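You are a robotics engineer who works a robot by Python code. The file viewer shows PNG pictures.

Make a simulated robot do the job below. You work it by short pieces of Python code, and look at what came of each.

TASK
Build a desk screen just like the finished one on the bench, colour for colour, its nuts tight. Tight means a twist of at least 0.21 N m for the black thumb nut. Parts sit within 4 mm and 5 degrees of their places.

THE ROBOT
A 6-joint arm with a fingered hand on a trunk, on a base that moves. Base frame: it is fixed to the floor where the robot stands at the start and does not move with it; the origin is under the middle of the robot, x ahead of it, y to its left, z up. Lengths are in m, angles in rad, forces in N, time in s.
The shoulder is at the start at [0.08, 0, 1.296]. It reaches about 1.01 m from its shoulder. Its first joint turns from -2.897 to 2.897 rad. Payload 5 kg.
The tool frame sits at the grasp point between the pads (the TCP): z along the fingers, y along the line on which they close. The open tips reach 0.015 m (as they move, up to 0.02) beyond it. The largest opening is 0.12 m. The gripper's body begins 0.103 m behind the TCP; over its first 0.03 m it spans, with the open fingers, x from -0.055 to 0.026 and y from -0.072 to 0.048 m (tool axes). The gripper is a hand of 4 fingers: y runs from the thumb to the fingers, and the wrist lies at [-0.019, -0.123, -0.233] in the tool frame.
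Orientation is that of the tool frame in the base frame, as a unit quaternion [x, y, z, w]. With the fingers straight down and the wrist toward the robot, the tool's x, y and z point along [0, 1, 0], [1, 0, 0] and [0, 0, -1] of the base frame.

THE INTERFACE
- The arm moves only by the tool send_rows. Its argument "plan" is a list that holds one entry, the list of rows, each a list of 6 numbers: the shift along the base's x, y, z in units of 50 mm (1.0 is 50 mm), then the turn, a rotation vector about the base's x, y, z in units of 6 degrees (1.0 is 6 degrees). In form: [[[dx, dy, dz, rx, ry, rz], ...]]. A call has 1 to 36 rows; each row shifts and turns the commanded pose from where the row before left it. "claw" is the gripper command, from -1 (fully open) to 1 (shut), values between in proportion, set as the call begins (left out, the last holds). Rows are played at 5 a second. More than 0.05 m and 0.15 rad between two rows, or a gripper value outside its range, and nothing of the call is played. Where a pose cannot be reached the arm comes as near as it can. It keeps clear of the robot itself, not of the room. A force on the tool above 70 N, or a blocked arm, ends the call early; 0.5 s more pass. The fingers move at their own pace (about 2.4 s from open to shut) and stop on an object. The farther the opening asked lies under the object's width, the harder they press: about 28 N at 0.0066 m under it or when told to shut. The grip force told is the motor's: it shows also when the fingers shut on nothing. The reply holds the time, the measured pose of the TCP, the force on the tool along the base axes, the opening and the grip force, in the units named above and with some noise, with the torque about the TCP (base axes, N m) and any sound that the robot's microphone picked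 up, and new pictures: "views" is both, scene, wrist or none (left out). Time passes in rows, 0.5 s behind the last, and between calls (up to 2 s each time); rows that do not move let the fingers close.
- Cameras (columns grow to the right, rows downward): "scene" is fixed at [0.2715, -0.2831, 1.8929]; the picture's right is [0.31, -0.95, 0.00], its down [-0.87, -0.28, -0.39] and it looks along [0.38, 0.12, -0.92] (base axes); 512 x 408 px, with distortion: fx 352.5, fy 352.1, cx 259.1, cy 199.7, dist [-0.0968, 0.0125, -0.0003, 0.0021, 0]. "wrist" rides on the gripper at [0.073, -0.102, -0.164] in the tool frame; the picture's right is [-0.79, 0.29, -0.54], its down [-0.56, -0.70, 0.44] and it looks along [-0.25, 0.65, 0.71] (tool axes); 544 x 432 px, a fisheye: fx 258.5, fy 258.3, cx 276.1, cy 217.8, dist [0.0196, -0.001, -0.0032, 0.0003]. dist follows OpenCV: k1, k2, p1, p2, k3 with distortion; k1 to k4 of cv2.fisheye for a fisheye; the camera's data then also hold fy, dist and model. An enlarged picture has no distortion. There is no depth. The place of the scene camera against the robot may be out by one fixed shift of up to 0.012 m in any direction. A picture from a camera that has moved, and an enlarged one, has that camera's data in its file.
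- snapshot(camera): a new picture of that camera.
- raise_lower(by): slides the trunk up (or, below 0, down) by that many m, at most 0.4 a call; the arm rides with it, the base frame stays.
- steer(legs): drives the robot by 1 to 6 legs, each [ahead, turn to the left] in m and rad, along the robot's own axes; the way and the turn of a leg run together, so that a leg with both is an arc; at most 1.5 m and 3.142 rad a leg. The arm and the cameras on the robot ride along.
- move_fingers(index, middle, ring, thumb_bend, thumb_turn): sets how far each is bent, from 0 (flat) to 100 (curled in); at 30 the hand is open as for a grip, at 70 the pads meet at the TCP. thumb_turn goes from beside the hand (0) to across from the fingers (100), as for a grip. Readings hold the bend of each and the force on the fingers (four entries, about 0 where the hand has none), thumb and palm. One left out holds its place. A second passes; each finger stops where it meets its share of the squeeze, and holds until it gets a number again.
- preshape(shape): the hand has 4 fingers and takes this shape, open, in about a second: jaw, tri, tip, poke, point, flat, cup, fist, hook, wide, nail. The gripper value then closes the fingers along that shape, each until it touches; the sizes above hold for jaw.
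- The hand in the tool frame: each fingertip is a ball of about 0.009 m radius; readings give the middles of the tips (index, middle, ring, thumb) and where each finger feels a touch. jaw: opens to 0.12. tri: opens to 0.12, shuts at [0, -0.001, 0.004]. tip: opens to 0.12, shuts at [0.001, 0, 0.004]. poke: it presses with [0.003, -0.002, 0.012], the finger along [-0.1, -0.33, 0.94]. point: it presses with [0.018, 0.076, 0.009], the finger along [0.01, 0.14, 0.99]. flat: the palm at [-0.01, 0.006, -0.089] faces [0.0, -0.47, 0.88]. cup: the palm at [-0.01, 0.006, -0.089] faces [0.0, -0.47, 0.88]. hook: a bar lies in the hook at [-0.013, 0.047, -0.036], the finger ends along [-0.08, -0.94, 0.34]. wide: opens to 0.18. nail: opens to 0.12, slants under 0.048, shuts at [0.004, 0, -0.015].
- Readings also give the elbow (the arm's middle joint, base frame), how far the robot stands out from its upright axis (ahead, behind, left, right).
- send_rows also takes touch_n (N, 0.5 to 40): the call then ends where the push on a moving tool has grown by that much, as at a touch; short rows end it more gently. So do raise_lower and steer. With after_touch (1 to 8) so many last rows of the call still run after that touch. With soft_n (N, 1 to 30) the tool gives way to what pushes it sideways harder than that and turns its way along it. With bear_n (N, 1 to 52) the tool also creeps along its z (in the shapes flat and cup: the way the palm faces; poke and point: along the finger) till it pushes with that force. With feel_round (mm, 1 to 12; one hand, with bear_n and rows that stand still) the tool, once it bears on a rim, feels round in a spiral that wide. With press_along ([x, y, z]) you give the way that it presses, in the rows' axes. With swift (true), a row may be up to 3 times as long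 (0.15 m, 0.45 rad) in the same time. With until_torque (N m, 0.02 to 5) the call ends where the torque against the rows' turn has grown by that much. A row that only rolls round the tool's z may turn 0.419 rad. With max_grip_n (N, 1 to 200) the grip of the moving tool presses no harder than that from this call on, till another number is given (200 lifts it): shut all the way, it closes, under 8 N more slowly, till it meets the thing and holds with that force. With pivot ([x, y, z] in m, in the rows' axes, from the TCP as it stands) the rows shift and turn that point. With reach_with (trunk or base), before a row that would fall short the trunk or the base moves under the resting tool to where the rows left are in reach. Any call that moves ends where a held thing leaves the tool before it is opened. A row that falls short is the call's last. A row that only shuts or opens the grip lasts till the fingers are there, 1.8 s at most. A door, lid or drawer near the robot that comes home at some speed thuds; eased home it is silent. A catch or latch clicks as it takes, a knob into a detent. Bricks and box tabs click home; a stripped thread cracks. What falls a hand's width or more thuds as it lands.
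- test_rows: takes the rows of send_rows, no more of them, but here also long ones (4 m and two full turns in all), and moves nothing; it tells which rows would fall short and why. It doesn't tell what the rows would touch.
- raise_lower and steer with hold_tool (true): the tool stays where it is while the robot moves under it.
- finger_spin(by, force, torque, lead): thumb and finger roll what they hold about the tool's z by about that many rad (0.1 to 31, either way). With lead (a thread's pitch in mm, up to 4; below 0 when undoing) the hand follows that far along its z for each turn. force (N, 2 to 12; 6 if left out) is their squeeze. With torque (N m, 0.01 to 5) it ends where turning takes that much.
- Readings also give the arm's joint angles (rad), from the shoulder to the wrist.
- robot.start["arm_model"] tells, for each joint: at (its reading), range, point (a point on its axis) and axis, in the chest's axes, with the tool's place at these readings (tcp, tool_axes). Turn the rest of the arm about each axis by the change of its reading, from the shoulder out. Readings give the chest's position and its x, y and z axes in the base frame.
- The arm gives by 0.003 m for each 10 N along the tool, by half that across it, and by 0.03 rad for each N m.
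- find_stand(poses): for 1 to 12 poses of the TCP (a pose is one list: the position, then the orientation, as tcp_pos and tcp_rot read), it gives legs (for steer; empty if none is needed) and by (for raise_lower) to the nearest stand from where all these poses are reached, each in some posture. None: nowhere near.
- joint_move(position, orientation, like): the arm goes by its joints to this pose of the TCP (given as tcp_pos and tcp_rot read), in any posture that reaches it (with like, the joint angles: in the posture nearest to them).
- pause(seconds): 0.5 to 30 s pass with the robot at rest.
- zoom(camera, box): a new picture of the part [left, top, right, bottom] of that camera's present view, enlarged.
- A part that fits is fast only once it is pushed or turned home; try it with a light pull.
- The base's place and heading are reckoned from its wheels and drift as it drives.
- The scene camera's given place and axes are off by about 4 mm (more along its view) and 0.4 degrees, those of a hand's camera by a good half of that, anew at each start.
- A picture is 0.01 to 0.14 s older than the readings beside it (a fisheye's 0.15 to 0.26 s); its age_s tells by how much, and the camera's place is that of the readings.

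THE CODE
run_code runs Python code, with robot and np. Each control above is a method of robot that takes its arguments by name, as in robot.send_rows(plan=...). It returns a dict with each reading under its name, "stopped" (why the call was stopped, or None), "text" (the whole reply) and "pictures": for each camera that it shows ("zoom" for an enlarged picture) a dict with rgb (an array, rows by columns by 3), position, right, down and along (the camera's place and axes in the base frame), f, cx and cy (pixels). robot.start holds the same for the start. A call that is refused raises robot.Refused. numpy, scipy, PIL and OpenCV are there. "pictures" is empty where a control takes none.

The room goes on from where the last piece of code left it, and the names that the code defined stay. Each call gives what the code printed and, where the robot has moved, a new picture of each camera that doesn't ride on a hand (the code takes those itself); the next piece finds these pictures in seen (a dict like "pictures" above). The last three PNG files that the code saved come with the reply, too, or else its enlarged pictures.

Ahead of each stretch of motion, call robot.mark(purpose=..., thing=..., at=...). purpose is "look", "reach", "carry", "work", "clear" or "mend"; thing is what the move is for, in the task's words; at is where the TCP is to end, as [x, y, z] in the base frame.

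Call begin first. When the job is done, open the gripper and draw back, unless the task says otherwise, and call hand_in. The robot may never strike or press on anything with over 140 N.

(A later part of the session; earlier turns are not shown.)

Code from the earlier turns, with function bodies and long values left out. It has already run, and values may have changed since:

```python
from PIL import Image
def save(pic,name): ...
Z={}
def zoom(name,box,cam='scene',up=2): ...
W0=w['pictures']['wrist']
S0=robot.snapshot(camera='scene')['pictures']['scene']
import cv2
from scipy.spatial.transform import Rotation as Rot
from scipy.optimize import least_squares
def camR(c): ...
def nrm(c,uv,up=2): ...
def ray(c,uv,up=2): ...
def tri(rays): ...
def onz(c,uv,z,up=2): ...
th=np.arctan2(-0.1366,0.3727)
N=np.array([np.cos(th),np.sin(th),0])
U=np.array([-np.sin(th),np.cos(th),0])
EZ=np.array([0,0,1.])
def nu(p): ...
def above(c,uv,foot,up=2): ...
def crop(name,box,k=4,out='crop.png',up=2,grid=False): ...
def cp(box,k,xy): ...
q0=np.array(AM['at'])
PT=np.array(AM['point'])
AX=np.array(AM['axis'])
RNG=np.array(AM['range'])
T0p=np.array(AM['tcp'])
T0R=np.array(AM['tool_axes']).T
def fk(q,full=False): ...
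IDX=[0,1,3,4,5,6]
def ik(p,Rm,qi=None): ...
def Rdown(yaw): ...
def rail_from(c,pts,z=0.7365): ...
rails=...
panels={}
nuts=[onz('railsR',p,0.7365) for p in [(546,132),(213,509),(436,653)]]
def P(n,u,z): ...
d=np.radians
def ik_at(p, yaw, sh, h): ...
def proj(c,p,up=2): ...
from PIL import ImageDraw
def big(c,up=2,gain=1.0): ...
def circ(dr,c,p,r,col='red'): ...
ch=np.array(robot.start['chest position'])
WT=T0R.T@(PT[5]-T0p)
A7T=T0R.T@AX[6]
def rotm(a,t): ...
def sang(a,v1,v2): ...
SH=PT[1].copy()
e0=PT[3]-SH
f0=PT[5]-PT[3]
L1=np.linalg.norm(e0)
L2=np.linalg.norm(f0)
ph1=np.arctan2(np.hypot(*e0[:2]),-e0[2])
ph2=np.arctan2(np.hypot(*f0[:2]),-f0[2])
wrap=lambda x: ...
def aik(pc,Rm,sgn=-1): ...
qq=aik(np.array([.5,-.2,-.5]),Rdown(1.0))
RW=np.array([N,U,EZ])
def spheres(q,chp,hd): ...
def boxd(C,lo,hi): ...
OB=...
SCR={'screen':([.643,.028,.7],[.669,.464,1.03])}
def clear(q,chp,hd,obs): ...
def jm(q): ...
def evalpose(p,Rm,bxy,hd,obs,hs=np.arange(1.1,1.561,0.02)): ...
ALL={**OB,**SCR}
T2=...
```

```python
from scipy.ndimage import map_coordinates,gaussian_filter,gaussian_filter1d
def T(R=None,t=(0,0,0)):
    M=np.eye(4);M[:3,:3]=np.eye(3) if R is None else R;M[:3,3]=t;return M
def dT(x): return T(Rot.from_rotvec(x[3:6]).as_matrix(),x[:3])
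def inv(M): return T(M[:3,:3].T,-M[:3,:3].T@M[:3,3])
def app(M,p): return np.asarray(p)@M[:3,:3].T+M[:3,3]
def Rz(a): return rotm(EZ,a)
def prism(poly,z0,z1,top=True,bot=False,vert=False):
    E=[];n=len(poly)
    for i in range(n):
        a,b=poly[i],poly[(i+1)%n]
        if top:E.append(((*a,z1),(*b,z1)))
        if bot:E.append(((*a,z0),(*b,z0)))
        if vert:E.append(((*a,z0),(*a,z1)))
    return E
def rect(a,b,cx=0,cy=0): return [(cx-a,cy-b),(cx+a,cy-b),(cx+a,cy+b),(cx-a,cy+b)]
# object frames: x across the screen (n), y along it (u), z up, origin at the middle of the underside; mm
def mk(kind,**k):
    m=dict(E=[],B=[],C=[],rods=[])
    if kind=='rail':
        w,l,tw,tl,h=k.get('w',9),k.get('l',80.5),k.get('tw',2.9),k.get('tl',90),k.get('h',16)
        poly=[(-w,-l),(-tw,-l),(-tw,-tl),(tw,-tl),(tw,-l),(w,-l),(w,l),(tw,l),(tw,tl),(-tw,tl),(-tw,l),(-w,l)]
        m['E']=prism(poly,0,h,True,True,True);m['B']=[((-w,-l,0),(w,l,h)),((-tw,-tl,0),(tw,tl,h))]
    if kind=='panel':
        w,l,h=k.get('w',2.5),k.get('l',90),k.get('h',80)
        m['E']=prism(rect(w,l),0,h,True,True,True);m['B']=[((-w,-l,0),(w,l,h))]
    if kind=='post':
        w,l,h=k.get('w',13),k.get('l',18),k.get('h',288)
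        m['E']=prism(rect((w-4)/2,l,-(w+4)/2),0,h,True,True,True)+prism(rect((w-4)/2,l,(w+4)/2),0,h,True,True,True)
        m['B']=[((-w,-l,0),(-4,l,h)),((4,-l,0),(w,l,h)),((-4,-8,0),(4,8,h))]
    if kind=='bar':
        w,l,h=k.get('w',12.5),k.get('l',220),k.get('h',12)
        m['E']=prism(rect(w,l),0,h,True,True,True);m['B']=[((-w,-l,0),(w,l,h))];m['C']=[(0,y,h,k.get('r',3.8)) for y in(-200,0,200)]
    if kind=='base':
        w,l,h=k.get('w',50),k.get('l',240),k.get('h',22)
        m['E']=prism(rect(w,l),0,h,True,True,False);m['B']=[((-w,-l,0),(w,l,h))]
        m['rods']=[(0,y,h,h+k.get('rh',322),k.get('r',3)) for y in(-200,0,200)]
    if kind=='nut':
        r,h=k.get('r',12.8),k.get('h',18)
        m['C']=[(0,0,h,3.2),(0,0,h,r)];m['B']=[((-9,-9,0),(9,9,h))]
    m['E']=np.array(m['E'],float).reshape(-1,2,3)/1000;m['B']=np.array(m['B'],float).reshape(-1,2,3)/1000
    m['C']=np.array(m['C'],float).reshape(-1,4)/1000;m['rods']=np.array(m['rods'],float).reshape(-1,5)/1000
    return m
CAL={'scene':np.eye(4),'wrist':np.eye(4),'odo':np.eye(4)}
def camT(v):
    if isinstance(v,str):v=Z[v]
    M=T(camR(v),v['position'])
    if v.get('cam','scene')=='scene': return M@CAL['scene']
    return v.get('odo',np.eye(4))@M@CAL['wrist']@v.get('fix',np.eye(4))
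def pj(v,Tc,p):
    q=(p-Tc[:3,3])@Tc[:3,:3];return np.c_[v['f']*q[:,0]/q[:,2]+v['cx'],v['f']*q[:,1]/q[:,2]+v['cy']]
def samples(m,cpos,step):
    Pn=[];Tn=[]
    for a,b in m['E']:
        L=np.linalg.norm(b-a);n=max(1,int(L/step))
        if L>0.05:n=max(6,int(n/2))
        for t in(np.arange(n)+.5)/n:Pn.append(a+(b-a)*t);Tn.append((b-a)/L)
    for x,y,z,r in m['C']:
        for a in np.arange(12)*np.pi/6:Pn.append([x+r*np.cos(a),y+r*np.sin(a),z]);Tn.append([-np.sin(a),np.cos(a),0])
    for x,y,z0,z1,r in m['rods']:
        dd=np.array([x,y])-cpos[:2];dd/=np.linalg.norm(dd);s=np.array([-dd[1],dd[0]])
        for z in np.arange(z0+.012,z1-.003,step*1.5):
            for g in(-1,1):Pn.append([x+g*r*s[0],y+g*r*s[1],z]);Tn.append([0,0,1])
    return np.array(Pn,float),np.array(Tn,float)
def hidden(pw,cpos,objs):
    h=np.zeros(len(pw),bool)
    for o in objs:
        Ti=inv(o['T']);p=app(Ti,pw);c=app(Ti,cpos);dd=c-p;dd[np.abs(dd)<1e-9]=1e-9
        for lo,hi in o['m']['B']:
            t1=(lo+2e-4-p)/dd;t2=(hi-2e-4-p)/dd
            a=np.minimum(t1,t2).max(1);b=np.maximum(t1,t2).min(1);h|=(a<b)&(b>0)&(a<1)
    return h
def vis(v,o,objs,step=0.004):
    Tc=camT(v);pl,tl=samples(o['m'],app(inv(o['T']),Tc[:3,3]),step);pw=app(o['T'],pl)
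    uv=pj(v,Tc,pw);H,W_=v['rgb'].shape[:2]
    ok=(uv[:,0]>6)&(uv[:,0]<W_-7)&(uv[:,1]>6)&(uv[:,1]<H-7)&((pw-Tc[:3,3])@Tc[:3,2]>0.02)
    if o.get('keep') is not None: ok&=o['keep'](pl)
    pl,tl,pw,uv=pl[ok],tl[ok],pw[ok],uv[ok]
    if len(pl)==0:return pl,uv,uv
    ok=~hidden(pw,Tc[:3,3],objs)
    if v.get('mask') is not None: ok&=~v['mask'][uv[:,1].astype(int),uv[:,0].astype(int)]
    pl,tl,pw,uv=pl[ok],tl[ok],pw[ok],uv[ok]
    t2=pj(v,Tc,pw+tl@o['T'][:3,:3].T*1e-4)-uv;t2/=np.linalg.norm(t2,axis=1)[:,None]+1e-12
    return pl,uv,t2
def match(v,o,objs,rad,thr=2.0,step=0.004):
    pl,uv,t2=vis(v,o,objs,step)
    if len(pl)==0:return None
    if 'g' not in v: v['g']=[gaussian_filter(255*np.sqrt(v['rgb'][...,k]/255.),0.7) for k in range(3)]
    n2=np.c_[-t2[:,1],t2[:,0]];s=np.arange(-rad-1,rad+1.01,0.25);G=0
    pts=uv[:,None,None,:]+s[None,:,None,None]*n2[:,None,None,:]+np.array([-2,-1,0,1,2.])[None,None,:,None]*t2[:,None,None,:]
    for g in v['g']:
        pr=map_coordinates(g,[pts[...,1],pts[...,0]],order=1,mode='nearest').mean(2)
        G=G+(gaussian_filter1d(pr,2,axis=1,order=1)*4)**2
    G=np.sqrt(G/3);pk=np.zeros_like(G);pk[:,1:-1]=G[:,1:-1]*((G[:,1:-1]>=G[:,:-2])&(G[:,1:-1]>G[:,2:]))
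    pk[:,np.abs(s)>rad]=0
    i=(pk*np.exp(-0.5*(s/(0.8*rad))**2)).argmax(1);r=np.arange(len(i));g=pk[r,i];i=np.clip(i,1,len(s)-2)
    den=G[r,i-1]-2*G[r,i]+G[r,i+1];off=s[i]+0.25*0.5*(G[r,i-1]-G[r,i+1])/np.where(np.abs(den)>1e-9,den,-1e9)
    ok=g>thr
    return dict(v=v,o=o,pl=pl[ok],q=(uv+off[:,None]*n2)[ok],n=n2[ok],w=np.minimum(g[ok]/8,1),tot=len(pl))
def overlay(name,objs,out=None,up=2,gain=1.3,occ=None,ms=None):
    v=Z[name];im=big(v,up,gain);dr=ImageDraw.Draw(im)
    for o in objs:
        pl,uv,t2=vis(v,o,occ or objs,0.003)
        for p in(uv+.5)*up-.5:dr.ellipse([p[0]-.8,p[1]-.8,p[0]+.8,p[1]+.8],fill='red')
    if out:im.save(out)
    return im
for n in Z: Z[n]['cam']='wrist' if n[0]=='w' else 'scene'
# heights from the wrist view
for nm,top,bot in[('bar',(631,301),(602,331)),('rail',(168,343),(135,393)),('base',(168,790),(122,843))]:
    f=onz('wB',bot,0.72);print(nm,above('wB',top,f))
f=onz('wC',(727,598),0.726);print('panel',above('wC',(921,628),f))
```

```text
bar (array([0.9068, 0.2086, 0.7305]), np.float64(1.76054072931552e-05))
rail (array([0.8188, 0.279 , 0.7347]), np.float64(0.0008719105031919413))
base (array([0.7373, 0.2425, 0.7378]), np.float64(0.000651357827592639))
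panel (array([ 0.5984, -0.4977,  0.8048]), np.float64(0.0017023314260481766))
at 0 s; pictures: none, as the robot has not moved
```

```python
from scipy.spatial.transform import Slerp
ST={'r':robot.start,'cmd':None}
LOG=[]
def meas(r=None):
    r=r or ST['r'];return T(Rot.from_quat(r['tcp_rot']).as_matrix(),r['tcp_pos'])
def cur(): return CAL['odo']@(ST['cmd'] if ST['cmd'] is not None else meas())
def Rside(yaw):
    z=np.array([np.cos(yaw),np.sin(yaw),0]);x=-EZ;return np.array([x,np.cross(z,x),z]).T
def path(keys,vp=0.04,vr=0.12,blend=0.6,acc=2.5):
    """keys: list of 4x4 world poses, first is the present one. Returns smooth poses, one per row."""
    s=[0]
    for a,b in zip(keys[:-1],keys[1:]):
        s.append(s[-1]+max(np.linalg.norm(b[:3,3]-a[:3,3])/vp,Rot.from_matrix(b[:3,:3]@a[:3,:3].T).magnitude()/vr,1e-4))
    s=np.array(s);n=max(int(s[-1]*20),20);x=np.linspace(0,s[-1],n)
    p=np.array([np.interp(x,s,[k[i,3] for k in keys]) for i in range(3)]).T
    q=Slerp(s,Rot.from_matrix([k[:3,:3] for k in keys]))(np.clip(x,0,s[-1])).as_quat()
    for i in range(1,n):
        if q[i]@q[i-1]<0:q[i]*=-1
    X=np.c_[p,q]
    if len(keys)>2:
        m=n-1;Xe=np.r_[2*X[0]-X[m:0:-1],X,2*X[-1]-X[-2::-1]]
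        X=gaussian_filter1d(Xe,blend*n/s[-1],axis=0)[m:m+n]
    p=X[:,:3];R=Rot.from_quat(X[:,3:])
    ds=np.maximum(np.linalg.norm(np.diff(p,axis=0),axis=1)/vp,(R[1:]*R[:-1].inv()).magnitude()/vr)+1e-9
    c=np.r_[0,np.cumsum(ds)];k=1
    while True:
        t=np.arange(k)+.5;v=np.minimum(1,np.minimum(t,k-t)/acc+0.05)
        if v.sum()>=c[-1]:break
        k+=1
    y=np.clip(np.cumsum(v)/v.sum()*c[-1],0,c[-1])
    pp=np.array([np.interp(y,c,p[:,i]) for i in range(3)]).T;RR=Slerp(c,R)(y).as_matrix()
    out=[T(a,b) for a,b in zip(RR,pp)];out[-1]=keys[-1];return out
def rows_of(poses,start):
    rows=[];Oi=inv(CAL['odo']);a=Oi@start
    for b in poses:
        b=Oi@b;rows.append([float(x) for x in np.r_[(b[:3,3]-a[:3,3])/0.05,Rot.from_matrix(b[:3,:3]@a[:3,:3].T).as_rotvec()/d(6)]]);a=b
    return rows
def chest():
    r=ST['r'];return CAL['odo']@T(np.array(r['chest axes']).T,r['chest position'])
HAND=[((0.008,.045,0),.012),((-.036,.045,0),.012),((0,-.045,0),.012),((-.014,.04,-.05),.028),((-.036,.04,-.05),.02),((0.008,.04,-.05),.02),((0,-.05,-.06),.02)]
def check(poses,obs=OB,dh=0,held=None,hand=True,verbose=True):
    C=chest();C[2,3]+=dh;hd=np.arctan2(C[1,0],C[0,0]);worst={};Q=[]
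    for i,M in enumerate(poses):
        Mc=inv(C)@M;q=aik(Mc[:3,3],Mc[:3,:3])
        if q is None: print('row',i,'out of reach');continue
        Q.append(q)
        if jm(q)<0.02:print('row',i,'joint limit',q)
        Cc,Cw,r=spheres(q,C[:3,3],hd)
        ex=[(app(M,p),rr) for p,rr in(HAND if hand else [])]+[(app(M,p),rr) for p,rr in(held or [])]
        for k,b in obs.items():
            v=(boxd(Cw@RW.T,*b)-r).min();worst[k]=min(worst.get(k,(9,0)),(round(v*1000),i)) if k in worst else (round(v*1000),i)
            if ex:
                v=(boxd(np.array([e[0] for e in ex])@RW.T,*b)-np.array([e[1] for e in ex])).min();kk='h:'+k
                worst[kk]=min(worst[kk],(round(v*1000),i)) if kk in worst else (round(v*1000),i)
        v=(boxd(Cc,[-.3,-.11,-1.2],[-.06,.11,0])-r).min();worst['mast']=min(worst.get('mast',(999,0)),(round(v*1000),i))
    Q=np.array(Q)
    if verbose:
        print(len(poses),'rows; clear',{k:v for k,v in worst.items() if v[0]<60},'max dq',np.abs(np.diff(Q,axis=0)).max(0).round(2) if len(Q)>1 else '','q6',Q[:,5].min().round(2),Q[:,5].max().round(2),'end q',Q[-1].round(2))
    return Q
def show(r,tag=''):
    M=CAL['odo']@meas(r);e=''
    if ST['cmd'] is not None:
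        c=ST['cmd'];m=meas(r);e=' err mm %s mrad %s'%((nu(m[:3,3]-c[:3,3])*1000).round(1),(nu(Rot.from_matrix(m[:3,:3]@c[:3,:3].T).as_rotvec())*1000).round(0))
    print(tag,'t%.1f'%r['t'],'nuz',nu(M[:3,3]),e,'F',nu(np.array(r['wrist_force'])).round(1),'M',nu(np.array(r['ft_torque'])).round(2),'w',r['gripper_width'],'g',r['finger_force'],'h',r['chest position'][2],'stop:',r['stopped'])
    extra=[l for l in r['text'].split('\n') if any(w in l.lower() for w in('sound','heard','short','slip','left the','click','thud','crack'))]
    if extra:print('   ',extra)
def play(poses,tag='',hold=0,**kw):
    rows=rows_of(poses,cur())+[[0.]*6]*hold;n=len(rows);k=-(-n//36);r=None
    for j in range(k):
        part=rows[j*n//k:(j+1)*n//k]
        r=robot.send_rows(plan=[part],**kw);ST['r']=r;LOG.append(r);kw.pop('claw',None)
        if r['stopped']:break
    ST['cmd']=None if (r['stopped'] or any(x in kw for x in('soft_n','bear_n'))) else inv(CAL['odo'])@poses[-1]
    show(r,tag);return r
def go(keys,tag='',vp=0.04,vr=0.12,blend=0.6,acc=2.5,**kw): return play(path([cur()]+list(keys),vp,vr,blend,acc),tag,**kw)
def mark(purpose,thing,M): robot.mark(purpose=purpose,thing=thing,at=[round(float(x),4) for x in (M[:3,3] if np.ndim(M)==2 else M)])
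claw=lambda w:float(1-2*w/0.12)
ST['cmd']=None
Rs=Rside(th-d(2));R0=meas()[:3,:3]
def mix(A,B,t): return Slerp([0,1],Rot.from_matrix([A,B]))(t).as_matrix()
k1=[T(mix(R0,Rs,0.5),P(.47,.19,.95)),T(Rs,P(.58,-.07,.94))]
k2=[T(Rs,P(.74,-.06,.935)),T(Rs,P(.82,.011,.93))]
pp=path([cur()]+k1+k2);Q=check(pp)
print(robot.test_rows(plan=[rows_of(pp,cur())])['text'])
print(Q[::3].round(2))
```

```text
row 8 joint limit [-0.2608 -0.2293  0.      2.5549 -0.3282 -1.2171 -0.5614]
row 9 joint limit [-0.1177 -0.307   0.      2.5562 -0.1847 -1.0511 -0.7551]
25 rows; clear {'rR': (36, 24), 'h:rR': (35, 20), 'mast': (-34, 11)} max dq [0.2  0.1  0.   0.13 0.33 0.17 0.38] q6 -1.91 -0.83 end q [ 0.6   0.37  0.    1.37  1.43 -0.87 -2.92]
would fall short: row 10, 11, 12, 13, 14, 15, 16, 17 (row 10: the arm would meet the robot's body; short by 0.009 m and 0.035 rad; another posture of the arm reaches the last pose; with reach_with the robot looks for a place from which the rows are in reach)
fingertips at the last pose, as now bent (base frame): [[0.803, -0.211, 0.922], [0.804, -0.211, 0.944], [0.799, -0.209, 0.966], [0.749, -0.337, 0.93]]
[[-0.55  0.34  0.    2.18 -0.36 -1.91  0.3 ]
 [-0.52  0.18  0.    2.34 -0.45 -1.78 -0.  ]
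 [-0.41 -0.05  0.    2.5  -0.44 -1.5  -0.32]
 [-0.12 -0.31  0.    2.56 -0.18 -1.05 -0.76]
 [ 0.47 -0.37  0.    2.43  0.71 -0.84 -1.79]
 [ 0.91 -0.2   0.    2.15  1.33 -1.15 -2.57]
 [ 0.89  0.06  0.    1.81  1.44 -1.17 -2.81]
 [ 0.73  0.27  0.    1.52  1.42 -1.   -2.87]
 [ 0.6   0.37  0.    1.37  1.43 -0.87 -2.92]]
at 0 s; pictures: scene
```

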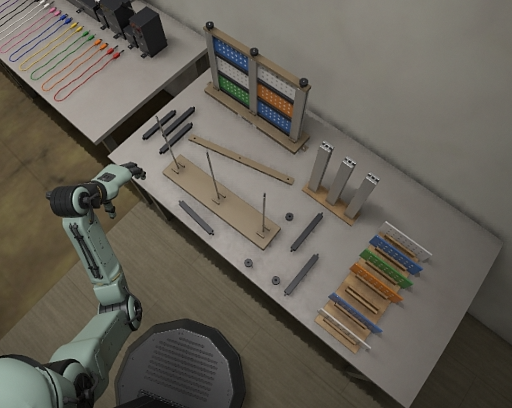

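```python
def qof(M,h,sgn=-1,C=None):
    C=(chest() if C is None else C).copy();C[2,3]=h;Mc=inv(C)@M;return aik(Mc[:3,3],Mc[:3,:3],sgn)
def Rside2(yaw):
    z=np.array([np.cos(yaw),np.sin(yaw),0]);x=EZ;return np.array([x,np.cross(z,x),z]).T
for nm,p,h in[('p1',P(.905,.008,.93),1.296),('p1',P(.905,.008,.93),1.22),('p2',P(.902,-.072,.93),1.22),('p3',P(.9,-.152,.93),1.22),('R',P(.656,.046,1.28),1.56),('M',P(.656,.246,1.28),1.56),('L',P(.656,.446,1.28),1.56),('Lb',P(.6,.446,1.28),1.56),('Mb',P(.6,.2,1.28),1.56),('Rb',P(.6,-.05,1.28),1.56)]:
    print(nm,qof(T(Rs,p),h).round(2),qof(T(Rs,p),h,1).round(2)[4:],qof(T(Rside2(th),p),h).round(2))
```

```text
p1 [ 0.57  0.62  0.    0.95  1.57 -0.83 -3.14] [-1.57  0.83  0.  ] [ 0.18  0.64  0.    0.8  -1.69 -0.83 -2.97]
p1 [ 0.57  0.62  0.    1.18  1.37 -0.86 -2.84] [-1.77  0.86  0.3 ] [ 0.18  0.61  0.    1.08 -1.46 -0.83  2.98]
p2 [ 0.7   0.68  0.    1.07  1.45 -0.97 -2.93] [-1.69  0.97  0.21] [ 0.31  0.57  0.    1.15 -1.39 -0.7   2.91]
p3 [ 0.81  0.79  0.    0.87  1.53 -1.08 -3.05] [-1.62  1.08  0.09] [ 0.45  0.57  0.    1.15 -1.34 -0.57  2.87]
R [ 0.62  0.02  0.    2.1   1.16 -1.   -2.47] [-1.98  1.    0.67] [-0.04  0.03  0.    1.97 -1.33 -1.09  2.65]
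M [ 0.06  0.03  0.    2.1   0.56 -0.63 -2.04] [-2.58  0.63  1.1 ] [-0.43  0.29  0.    1.62 -1.52 -1.43  2.79]
L [-0.37  0.26  0.    1.8  -0.24 -0.5  -1.36] [2.9  0.5  1.78] [-0.65  0.74  0.    0.87 -1.57 -1.65  3.1 ]
Lb [-0.46  0.16  0.    1.93 -0.39 -0.55 -1.23] [2.75 0.55 1.91] [-0.72  0.64  0.    1.06 -1.59 -1.72  3.01]
Mb [ 0.15 -0.13  0.    2.26  0.69 -0.68 -2.14] [-2.46  0.68  1.  ] [-0.44  0.12  0.    1.86 -1.52 -1.45  2.73]
Rb [ 0.94 -0.    0.    2.13  1.37 -1.26 -2.55] [-1.77  1.26  0.59] [ 0.2  -0.16  0.    2.17 -1.18 -0.89  2.57]
at 0 s; pictures: none, as the robot has not moved
```

```python
def Rsp(yaw,a): 
    R=Rside(yaw);return rotm(R[:,1],a)@R
print(Rsp(th,d(5))[:,2])
for a in(0,5):
  for h in(1.22,1.18,1.15):
    print(a,h,[qof(T(Rsp(th-d(2),d(a)),p),h)[[3,6]].round(2) for p in(P(.905,.008,.93),P(.902,-.072,.93),P(.9,-.152,.93))])
Rs=Rsp(th-d(2),d(5))
Rd=Rdown(th)
k1=[T(Rd,P(.50,.20,.97))]
k2=[T(mix(Rd,Rs,0.45),P(.60,-.06,1.0)),T(Rs,P(.75,-.06,1.04)),T(Rs,P(.82,.011,1.046))]
pp=path([cur()]+k1+k2);Q=check(pp)
print(robot.test_rows(plan=[rows_of(pp,cur())])['text'])
print(Q[::3].round(2))
```

```text
[ 0.9353 -0.3428 -0.0872]
0 1.22 [array([ 1.18, -2.84]), array([ 1.07, -2.93]), array([ 0.87, -3.05])]
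0 1.18 [array([ 1.26, -2.71]), array([ 1.16, -2.8 ]), array([ 0.98, -2.92])]
0 1.15 [array([ 1.31, -2.62]), array([ 1.21, -2.72]), array([ 1.04, -2.83])]
5 1.22 [array([ 1.21, -2.67]), array([ 1.1 , -2.77]), array([ 0.91, -2.9 ])]
5 1.18 [array([ 1.28, -2.56]), array([ 1.18, -2.66]), array([ 1.01, -2.78])]
5 1.15 [array([ 1.33, -2.48]), array([ 1.23, -2.58]), array([ 1.06, -2.7 ])]
row 3 joint limit [-0.3464  0.2958  0.      2.3151 -0.3447 -2.0105  0.2868]
row 4 joint limit [-0.2641  0.2877  0.      2.3514 -0.3364 -2.034   0.2665]
row 5 joint limit [-0.1776  0.2838  0.      2.3794 -0.3243 -2.0503  0.2396]
row 6 joint limit [-0.0926  0.2723  0.      2.4065 -0.3064 -2.0312  0.1626]
27 rows; clear {'rR': (38, 26), 'h:rR': (31, 18)} max dq [0.12 0.06 0.   0.09 0.13 0.09 0.17] q6 -2.05 -1.02 end q [ 0.6   0.46  0.    1.64  1.1  -1.02 -2.4 ]
would fall short: row 5 (row 5: joint 5 at its end (1 is at the shoulder); short by 0.02 m and 0.035 rad; another posture of the arm reaches the last pose; with reach_with the robot looks for a place from which the rows are in reach)
fingertips at the last pose, as now bent (base frame): [[0.802, -0.211, 1.038], [0.805, -0.211, 1.059], [0.802, -0.21, 1.082], [0.749, -0.337, 1.046]]
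[[-0.54  0.34  0.    2.18 -0.35 -1.93  0.33]
 [-0.35  0.3   0.    2.32 -0.34 -2.01  0.29]
 [-0.09  0.27  0.    2.41 -0.31 -2.03  0.16]
 [ 0.18  0.18  0.    2.47 -0.14 -1.79 -0.26]
 [ 0.52  0.13  0.    2.44  0.2  -1.52 -0.72]
 [ 0.68  0.14  0.    2.31  0.5  -1.3  -1.17]
 [ 0.73  0.18  0.    2.15  0.76 -1.15 -1.63]
 [ 0.76  0.27  0.    1.94  1.05 -1.13 -2.13]
 [ 0.66  0.42  0.    1.7   1.13 -1.07 -2.4 ]]
at 0 s; pictures: scene
```

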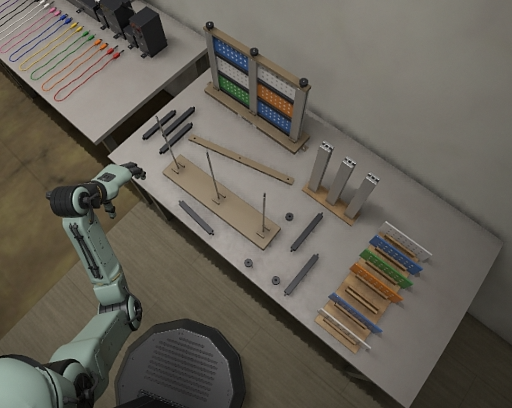

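```python
k1=[T(mix(Rd,Rs,0.12),P(.52,.14,.955))]
k2=[T(mix(Rd,Rs,0.5),P(.61,-.07,.98)),T(Rs,P(.75,-.06,1.0)),T(Rs,P(.82,.011,1.006))]
p1=path([cur()]+k1);p2=path(k1+k2);Q=check(p1+p2)
tr=robot.test_rows(plan=[rows_of(p1+p2,cur())])['text'];print(tr)
NV=[0]
def snap(name,cam='wrist',save=True,up=2):
    r=robot.snapshot(camera=cam);v=r['pictures'][cam];v['cam']=cam;v['odo']=CAL['odo'].copy();Z[name]=v
    if save: big(v,up).save(name+'.png')
    return v
def zat(name,cam,p,size,save=False):
    """enlarged picture round world point p; size in px of the plain picture"""
    if cam=='scene': c=dict(S0)
    else: c=dict(ST['wv'])
    Tc=camT({**c,'cam':cam});c.update(position=Tc[:3,3],right=Tc[:3,0],down=Tc[:3,1],along=Tc[:3,2])
    uv=proj(c,p,1)[0];H,W_=c['rgb'].shape[:2];sx=size/2;sy=sx*(0.8 if cam=='scene' else 1)
    x=np.clip(uv[0],sx,W_-sx);y=np.clip(uv[1],sy,H-sy)
    v=robot.zoom(camera=cam,box=[float(x-sx),float(y-sy),float(x+sx),float(y+sy)])['pictures']['zoom']
    v['cam']=cam;v['odo']=CAL['odo'].copy();v['stop']=len(LOG);Z[name]=v
    if save: big(v).save(name+'.png')
    return v
if 'fall short' not in tr or 'no row' in tr.lower():
    mark('reach','first post',k2[-1])
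    r=play(p1,'pass',claw=claw(0.058))
    ST['wv']=snap('v1');print({k:v for k,v in Z['v1'].items() if k!='rgb'});print(r['text'])
```

```text
30 rows; clear {'rR': (37, 29), 'h:rR': (31, 15)} max dq [0.11 0.06 0.   0.09 0.14 0.09 0.18] q6 -1.93 -0.97 end q [ 0.6   0.42  0.    1.58  1.16 -0.97 -2.51]
every row is in reach
fingertips at the last pose, as now bent (base frame): [[0.802, -0.211, 0.998], [0.805, -0.211, 1.02], [0.802, -0.21, 1.042], [0.749, -0.337, 1.007]]
pass t2.5 nuz [0.5202 0.1384 0.9565]  err mm [ 0.2 -1.6  1.5] mrad [3. 7. 6.] F [-0.7  0.2  0. ] M [0.01 0.03 0.  ] w 0.0576 g 0.1 h 1.2959 stop: None
{'position': array([0.4376, 0.0688, 1.0929]), 'right': array([ 0.0717, -0.7284,  0.6814]), 'down': array([-0.7596, -0.4826, -0.4359]), 'along': array([ 0.6464, -0.4863, -0.588 ]), 'f': 258.5, 'cx': 276.1, 'cy': 217.8, 'fy': 258.3, 'dist': array([ 0.0196, -0.001 , -0.0032,  0.0003]), 'model': 'fisheye', 'age_s': 0.24, 'cam': 'wrist', 'odo': array([[1., 0., 0., 0.],
       [0., 1., 0., 0.],
       [0., 0., 1., 0.],
       [0., 0., 0., 1.]])}
t: 2.5
tcp_pos: [0.536, -0.0491, 0.9565]
tcp_rot: [0.77, 0.631, -0.019, 0.091]
wrist_force: [-0.6, 0.4, 0.0]
ft_torque: [0.02, 0.02, 0.0]
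gripper_width: 0.0576
finger_force: 0.1
shape: jaw
bend: [51.0, 51.0, 50.0, 51.0, 100.0]
finger forces: [0.1, 0.1, 0.0, 0.0, 0.1, 0.0]
fingertips: [[0.0079, 0.0382, 0.0044], [-0.0141, 0.0385, 0.0041], [-0.0366, 0.0395, -0.0001], [-0.0007, -0.0387, 0.003]]
joint angles: [0.019, 0.164, 0.0, 2.442, -0.246, -1.85, -0.031]
elbow: [0.1854, -0.0008, 0.9011]
joints allow a turn about the tool's z of: [0.873, -0.698]
trunk travel left (down, up): [-0.575, 0.265]
robot x, y, heading: [0.0004, 0.0041, -0.007]
stands out: [0.61, 0.296, 0.338, 0.338]
chest position: [-0.0005, -0.0005, 1.2959]
chest axes: [[1.0, 0.0, 0.0], [0.0, 1.0, 0.0], [0.0, 0.0, 1.0]]
at 2 s; pictures: scene, v1.png
```

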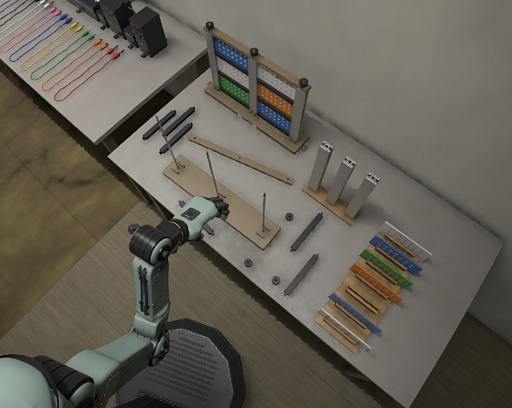

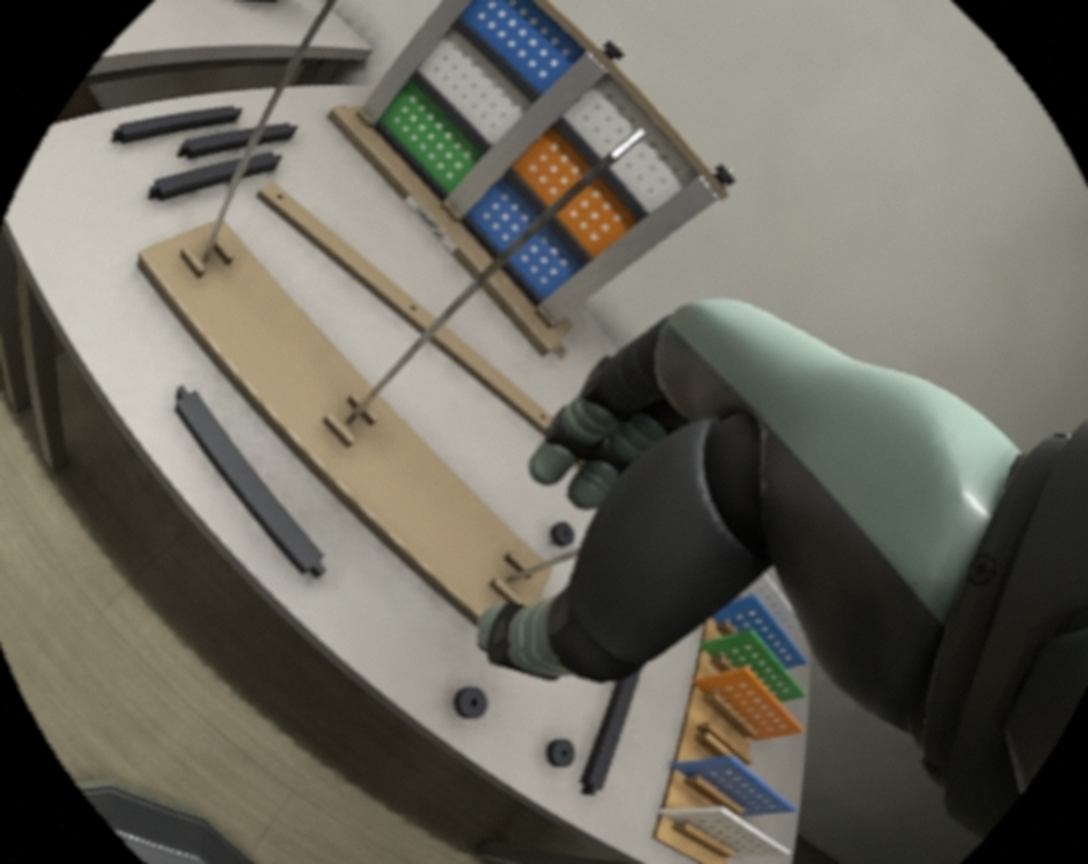

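```python
def zb(name,box,cam='wrist',save=False):
    r=robot.zoom(camera=cam,box=box);v=r['pictures']['zoom'];v['cam']=cam;v['odo']=CAL['odo'].copy();v['stop']=len(LOG);Z[name]=v
    if save: big(v).save(name+'.png')
    return r
for n in Z:
    if n[0]=='w':Z[n]['stop']=0
r=zb('v1a',[60,50,170,160]);print(r.keys());print(r['text'])
zb('v1b',[80,170,210,300]);zb('v1c',[200,250,330,400]);zb('v1d',[170,40,340,210]);zb('v1e',[320,280,420,430])
print(Z['v1a']['position'],Z['v1a']['along'],Z['v1']['position'],Z['v1']['along'])
print(inv(meas())@camT('v1a'));print(inv(meas(robot.start))@camT('wA'))
q=np.array(ST['r']['joint angles']);p_,R_=fk(q);print(p_+ST['r']['chest position'],ST['r']['tcp_pos'],Rot.from_matrix(R_@meas()[:3,:3].T).as_rotvec())
```

```text
dict_keys(['stopped', 'text', '2.32 times; it has an f, cx and cy of its own', 'pictures'])
2.32 times; it has an f, cx and cy of its own
[0.4376 0.0688 1.0929] [ 0.6464 -0.4863 -0.588 ] [0.4376 0.0688 1.0929] [ 0.6464 -0.4863 -0.588 ]
[[-0.7892 -0.5586 -0.2553  0.0746]
 [ 0.2853 -0.7015  0.6531 -0.1022]
 [-0.5439  0.4426  0.713  -0.1618]
 [ 0.      0.      0.      1.    ]]
[[-0.7883 -0.5628 -0.2485  0.072 ]
 [ 0.2927 -0.6984  0.6532 -0.1013]
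 [-0.5412  0.4421  0.7153 -0.1641]
 [ 0.      0.      0.      1.    ]]
[ 0.535  -0.0496  0.9561] [0.536, -0.0491, 0.9565] [-0.0019 -0.0024 -0.0025]
at 2 s; pictures: 034_zoom.png, 035_zoom.png, 036_zoom.png
```

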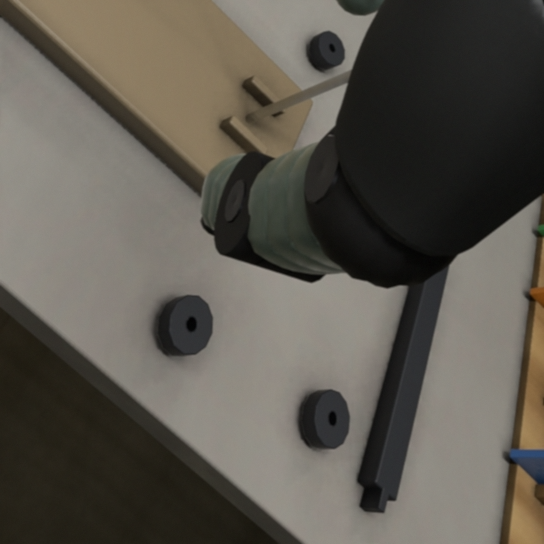

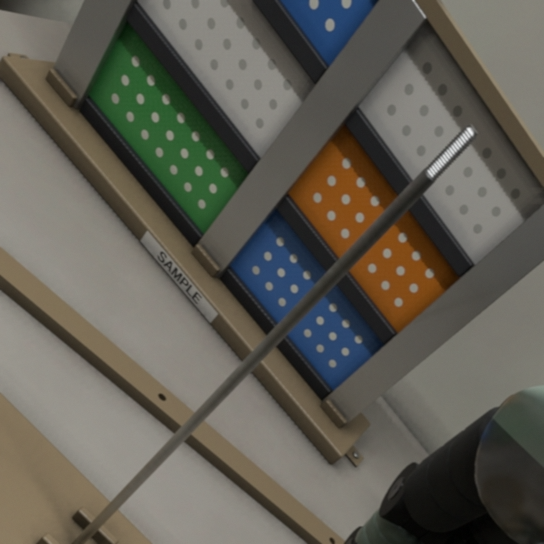

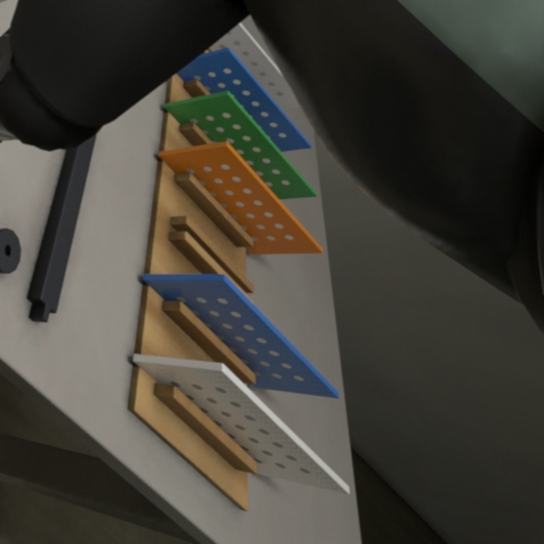

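```python
def fkT(r):
    p_,R_=fk(np.array(r['joint angles']));return T(np.array(r['chest axes']).T,r['chest position'])@T(R_,p_)
def x6(M): return np.r_[M[:3,3]*1000,Rot.from_matrix(M[:3,:3]).as_rotvec()*1000].round(1)
def rawT(v): return T(camR(v),v['position'])
HE0=inv(fkT(robot.start))@rawT(Z['wA']);print(HE0)
def cmp(r,v):
    t=rawT(v)@inv(HE0);print('cam-tcp vs fk',x6(inv(fkT(r))@t),'vs meas',x6(inv(meas(r))@t),'vs cmd',x6(inv(ST['cmd'])@t) if ST['cmd'] is not None else '')
cmp(ST['r'],Z['v1a'])
r=play(p2,'pre');ST['wv']=snap('v2');cmp(r,Z['v2'])
```

```text
[[-0.7882 -0.5616 -0.2515  0.0735]
 [ 0.2889 -0.6987  0.6545 -0.1001]
 [-0.5433  0.4432  0.713  -0.1638]
 [ 0.      0.      0.      1.    ]]
cam-tcp vs fk [ 1.1 -1.6  1.5  2.7  0.9  2.2] vs meas [ 0.4 -2.5  1.9  0.3 -0.8  4.8] vs cmd [-1.4 -2.4  0.7  6.2  3.6 -1.7]
pre t6.9 nuz [0.82   0.0112 1.0065]  err mm [0.  0.2 0.5] mrad [-6. -0. -1.] F [0.6 0.1 0.1] M [0.01 0.05 0.01] w 0.0576 g 0.0 h 1.2959 stop: None
cam-tcp vs fk [-1.2 -0.4  1.   0.6  2.6  1.8] vs meas [-0.8 -2.1  0.6  1.2  3.1  0. ] vs cmd [-1.3 -1.9  0.6  2.5  2.7 -5.4]
at 7 s; pictures: scene, v2.png
```

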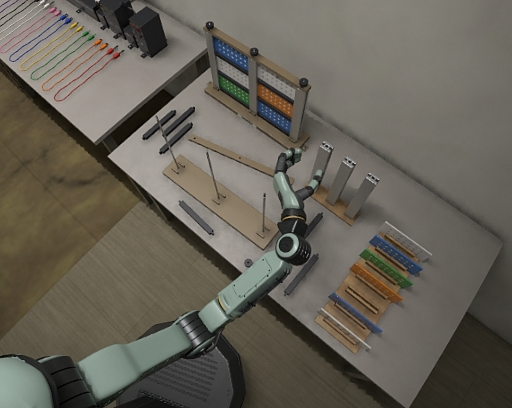

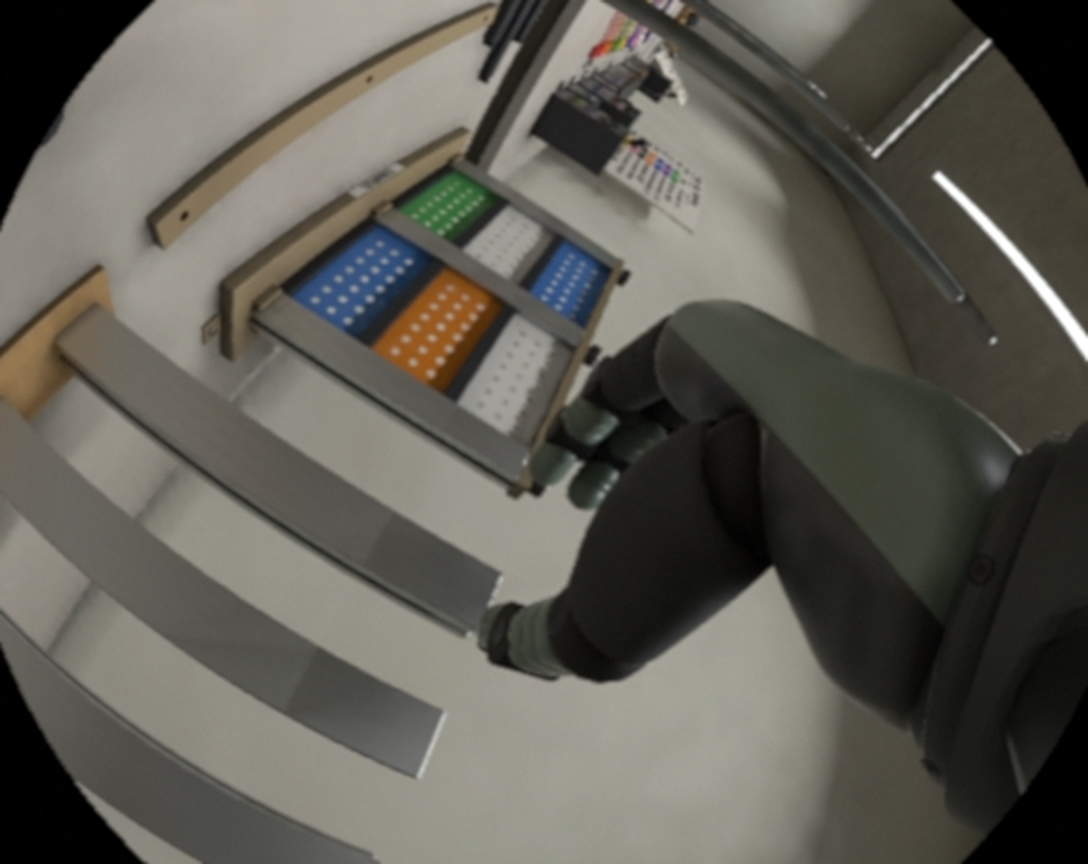

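```python
def trunk(by,tag='',**kw):
    h0=ST['r']['chest position'][2]
    r=robot.raise_lower(by=float(by),**kw);ST['r']=r;LOG.append(r)
    if r['stopped']:ST['cmd']=None
    elif ST['cmd'] is not None and not kw.get('hold_tool'):ST['cmd']=T(None,(0,0,by))@ST['cmd']
    show(r,tag);return r
def blank(): Image.new('RGB',(8,8)).save('none.png')
zb('v2a',[20,60,160,200]);zb('v2b',[140,230,280,400]);zb('v2c',[130,70,320,260]);zb('v2d',[400,60,520,190]);zb('v2e',[140,0,270,110])
r=trunk(-0.076,'down');ST['wv']=snap('v3',save=False);cmp(r,Z['v3'])
zb('v3a',[40,90,180,230]);zb('v3b',[160,240,320,410]);zb('v3c',[150,90,340,280]);zb('v3e',[140,0,290,130])
def sheet(names,out='sheet.png',objs=None,occ=None,up=1,gain=1.3):
    ims=[overlay(n,objs,None,up,gain,occ) if objs else big(n,up,gain) for n in names]
    c=min(len(ims),2 if len(ims) in(2,4) else 3);w=max(i.width for i in ims);h=max(i.height for i in ims)
    S=Image.new('RGB',(c*w,h*-(-len(ims)//c)))
    for k,i in enumerate(ims):S.paste(i,(k%c*w,k//c*h))
    S.save(out)
def obj(kind,p,yaw,**k): return dict(kind=kind,m=mk(kind,**k),T=T(Rz(yaw),p),dims=k)
zt=0.720
O={}
O['base']=obj('base',P(.6556,.2459,zt),th,h=20)
O['bar']=obj('bar',P(.8347,.297,zt),th+d(11.3))
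for k,v in rails.items():O[k]=obj('rail',[*v[0][:2],zt],v[1]-np.pi/2)
for k,v in panels.items():O[k]=obj('panel',[*v[0][:2],zt+.006],v[1])
for k,(n_,u_) in zip(('p1','p2','p3'),[(.905,.008),(.902,-.072),(.8993,-.152)]):O[k]=obj('post',P(n_,u_,zt+.006),th-d(2.1))
for k,p in zip(('n1','n2','n3'),nuts):O[k]=obj('nut',[*p[:2],zt],0,h=16.5)
sheet(['v3a','v3b','v2d','v1b','v1c','wB'],objs=list(O.values()))
```

```text
down t8.3 nuz [0.8198 0.0091 0.9322]  err mm [-0.2 -1.9  2.2] mrad [-8. -1.  2.] F [ 0.  -0.3 -0.7] M [ 0.   -0.01  0.02] w 0.0576 g 0.2 h 1.2201 stop: None
cam-tcp vs fk [-0.9 -2.8  0.7  2.9  0.6  1.9] vs meas [ 1.  -1.2  0.8  3.4  1.8  2.7] vs cmd [-1.2 -3.2  0.4  2.1  0.8 -5.6]
at 8 s; pictures: scene, sheet.png
```

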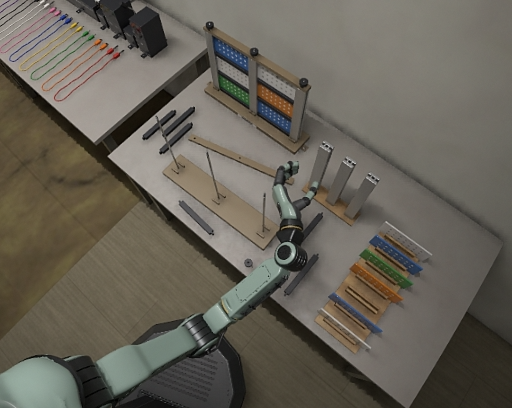

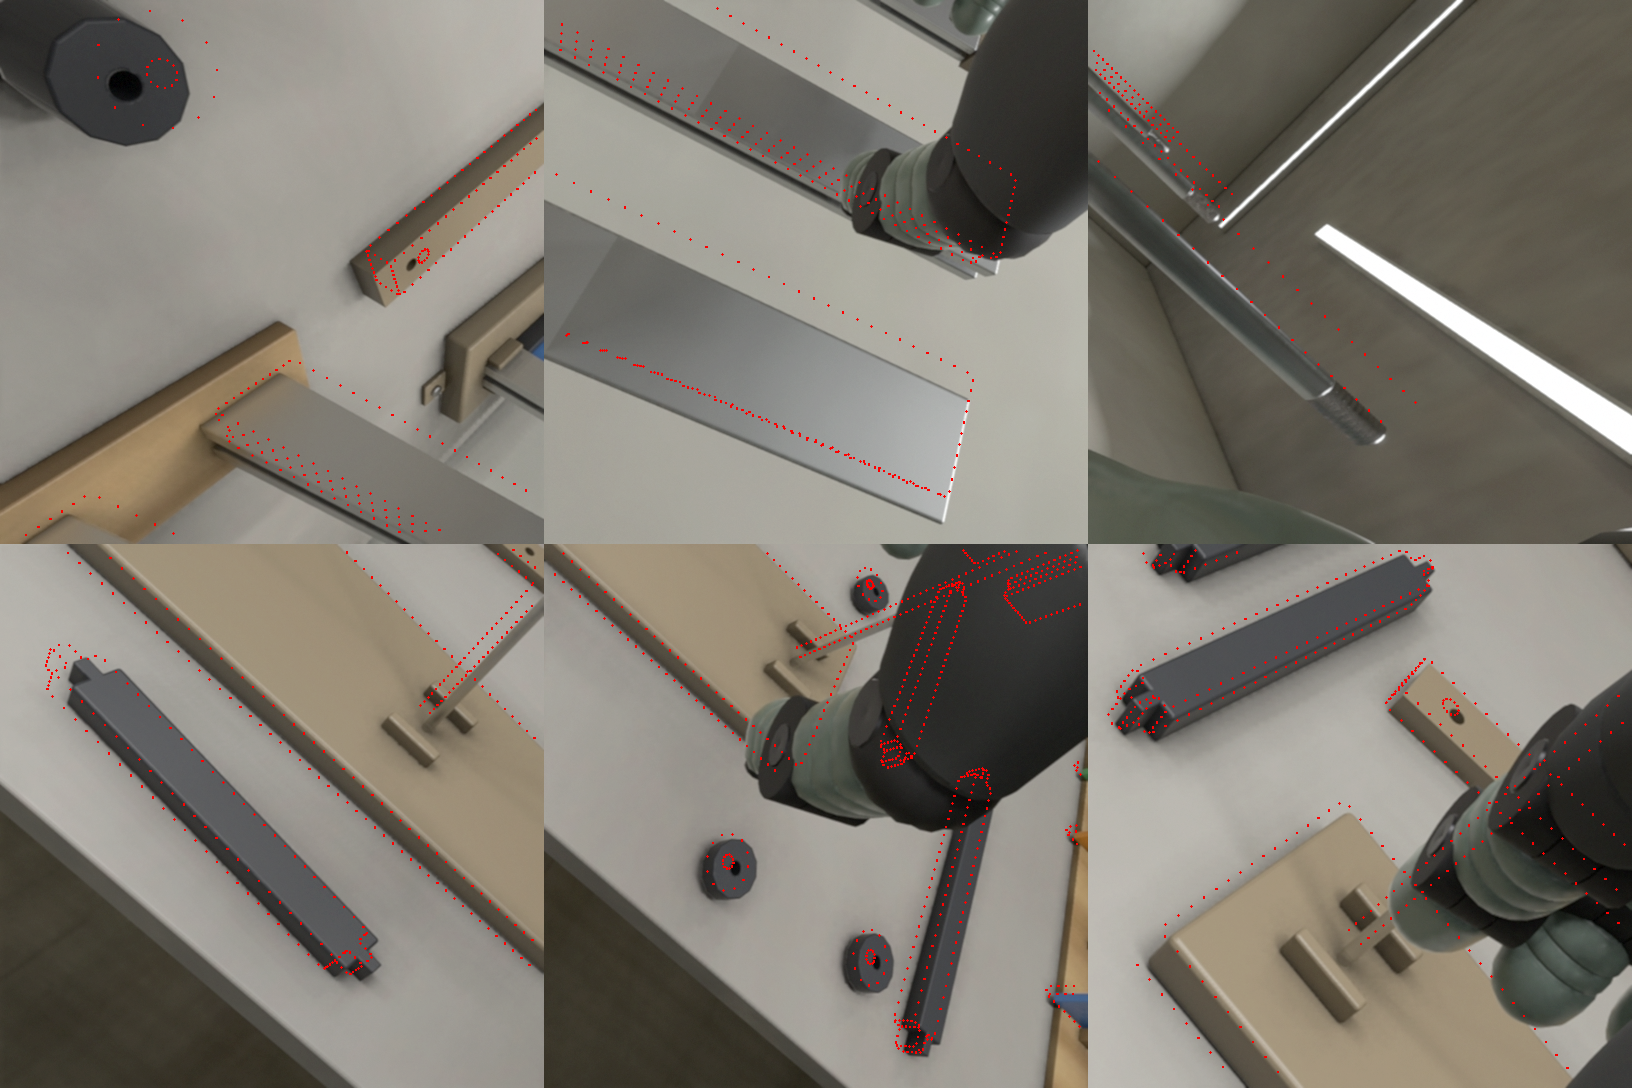

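```python
obs={
'n1':[('railsR',(546,132),2),('baseR',(868,444),2),('wC',(411,144),2),('v3a',(125,86),1),('v1c',(332,48),1)],
'n2':[('railsR',(213,509),2),('wN',(420,882),2),('v1c',(191,324),1)],
'n3':[('railsR',(436,653),2),('wC',(480,773),2),('v1c',(332,418),1)],
'hR':[('baseR',(852,88),2),('v3a',(412,264),1)],
'hM':[('mid',(582,229),2),('v1d',(162,397),1),('v1b',(529,7),1)],
'hL':[('baseL',(683,376),2),('wB',(737,345),2)],
'sR':[('posts',(181,115),2),('v3a',(437,391),1),('v1d',(356,457),1)],
'sL':[('sampL',(337,563),2),('wA',(1003,230),2)],
'p1a':[('posts',(203,456),2),('v3a',(282,373),1)],'p1b':[('posts',(271,504),2),('v3a',(201,427),1)],
'p2a':[('posts',(502,231),2),('v3b',(425,401),1)],'p2b':[('posts',(589,287),2),('v3b',(400,522),1)],
'tR':[('baseR',(627,221),2),('v2d',(290,434),1)],'tM':[('baseL',(798,509),2),('v1d',(471,131),1)],'tL':[('baseL',(307,159),2),('wN2',(378,852),2)],
'fL':[('baseL',(529,662),2),('wB',(515,828),2)],'fM':[('baseR',(191,278),2),('v1b',(430,178),1)],'fR':[('baseR',(616,595),2),('wC',(331,266),2),('v1c',(253,117),1)],
}
names=list(obs);X0=np.array([tri([ray(*a) for a in obs[k]])[0] for k in names])
def res(x):
    CAL['scene']=dT(x[:6]);CAL['wrist']=dT(x[6:12]);X=x[12:].reshape(-1,3);r=[]
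    for k,p in zip(names,X):
        for n,uv,up in obs[k]:
            r+=list(pj(Z[n],camT(n),p[None])[0]-((np.array(uv)+.5)/up-.5))
    return np.r_[r,x[:3]/.008,x[3:6]/.007,x[6:9]/.0025,x[9:12]/.004]
s=least_squares(res,np.r_[np.zeros(12),X0.ravel()],loss='soft_l1',x_scale=1e-3);rr=res(s.x)
print(s.x[:12]*1000,np.sqrt(np.mean(rr[:-12]**2)),np.abs(rr).max())
XP=dict(zip(names,s.x[12:].reshape(-1,3)))
for k in names:print(k,nu(XP[k]))
```

```text
[ 6.3634  4.2114 -9.2733  0.9737 -0.0454  3.9218 -3.6416 -0.9254 -2.3296 -0.0916 -2.1256  0.187 ] 0.5981648955577916 3.0922747515922993
n1 [0.7631 0.0032 0.7269]
n2 [0.5415 0.0154 0.7282]
n3 [ 0.5516 -0.0934  0.7276]
hR [0.8805 0.0958 0.7233]
hM [0.8414 0.2944 0.7225]
hL [0.8028 0.494  0.7216]
sR [1.0349 0.1247 0.7173]
sL [1.0578 0.6385 0.7142]
p1a [0.8976 0.0183 0.7205]
p1b [ 0.897  -0.0179  0.72  ]
p2a [ 0.8934 -0.0634  1.0123]
p2b [ 0.8927 -0.098   1.013 ]
tR [0.6601 0.0422 1.0554]
tM [0.6613 0.2451 1.0546]
tL [0.6619 0.4466 1.0571]
fL [0.6609 0.4467 0.7318]
fM [0.6604 0.2444 0.7352]
fR [0.659  0.0411 0.7335]
at 8 s; pictures: none, as the robot has not moved
```

```python
HM=[(520,455),(545,420),(575,370),(620,340),(660,305),(700,288),(755,293),(805,320),(875,355),(955,375),(1020,440),(1090,410),(1090,870),(955,850),(900,735),(835,705),(785,635),(762,592),(645,685),(600,695),(540,690),(465,655),(467,605),(510,590),(550,585),(580,520),(555,505),(525,490)]
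HM_OPEN=[(545,410),(575,370),(620,340),(660,305),(700,288),(755,293),(805,320),(875,355),(955,375),(1020,440),(1090,410),(1090,870),(955,850),(900,735),(835,705),(785,635),(762,592),(645,675),(590,690),(545,725),(470,740),(440,720),(445,680),(490,635),(535,605),(580,520),(600,470),(550,440)]
def handmask(v,poly=HM):
    M=np.zeros((864,1088),np.uint8);cv2.fillPoly(M,[np.array(poly,np.int32)],1)
    H,W_=v['rgb'].shape[:2];yy,xx=np.mgrid[:H,:W_]
    q=np.c_[((xx-v['cx'])/v['f']).ravel(),((yy-v['cy'])/v['f']).ravel(),np.ones(H*W_)]
    c=dict(W0);c.update(position=np.zeros(3),right=[1,0,0],down=[0,1,0],along=[0,0,1])
    uv=proj(c,q,2);out=(uv[:,0]<0)|(uv[:,0]>1087)|(uv[:,1]<0)|(uv[:,1]>863)|(np.hypot(uv[:,0]-552,uv[:,1]-436)>575)
    m=M[np.clip(uv[:,1],0,863).astype(int),np.clip(uv[:,0],0,1087).astype(int)]>0
    v['mask']=(m|out).reshape(H,W_)
WV=['wA','wB','wC','wN','wN2','v1a','v1b','v1c','v1d','v1e','v2a','v2b','v2d','v2e','v3a','v3b','v3e']
SV=['posts','baseL','baseR','railsR','rackFar','rackNear','mid']
for n in WV:handmask(Z[n],HM_OPEN if n[0]=='w' else HM)
zt=0.7125
def flat(c,uv,z,up=2):
    v=Z[c];Tc=camT(v);dd=Tc[:3,:3]@nrm(v,uv,up);return Tc[:3,3]+dd*(z-Tc[2,3])/dd[2]
# move every part by what the new scene calibration says
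def remap(p,znew):
    v=Z['mid'];A=rawT(v);B=camT(v);dd=B[:3,:3]@A[:3,:3].T@(p-A[:3,3]);return B[:3,3]+dd*(znew-B[2,3])/dd[2]
H0={'base':(.742,.7325),'bar':(.733,.7225),'rail':(.7365,.7275),'panel':(.806,.798),'post':(1.0145,1.010),'nut':(.7365,.7275)}
for k,o in O.items():
    z0,z1=H0[o['kind']];c=o['T'][:3,3].copy();c[2]=z0;a=remap(c+o['T'][:3,1]*.05,z1);b=remap(c-o['T'][:3,1]*.05,z1)
    o['T']=T(Rz(np.arctan2(*(a-b)[[1,0]])-np.pi/2),[*((a+b)/2)[:2],zt+(.006 if o['kind'] in('post','panel') else 0)])
O['bar']['m']=mk('bar',h=10);O['base']['m']=mk('base',h=20)
for k in('n1','n2','n3'):O[k]['m']=mk('nut',h=15,r=12.5)
for k in('p1','p2','p3'):O[k]['m']=mk('post',h=291)
sheet(['v3a','v3b','v2d','v1b','v1c','wB'],objs=list(O.values()))
```

```text
at 8 s; pictures: sheet.png
```

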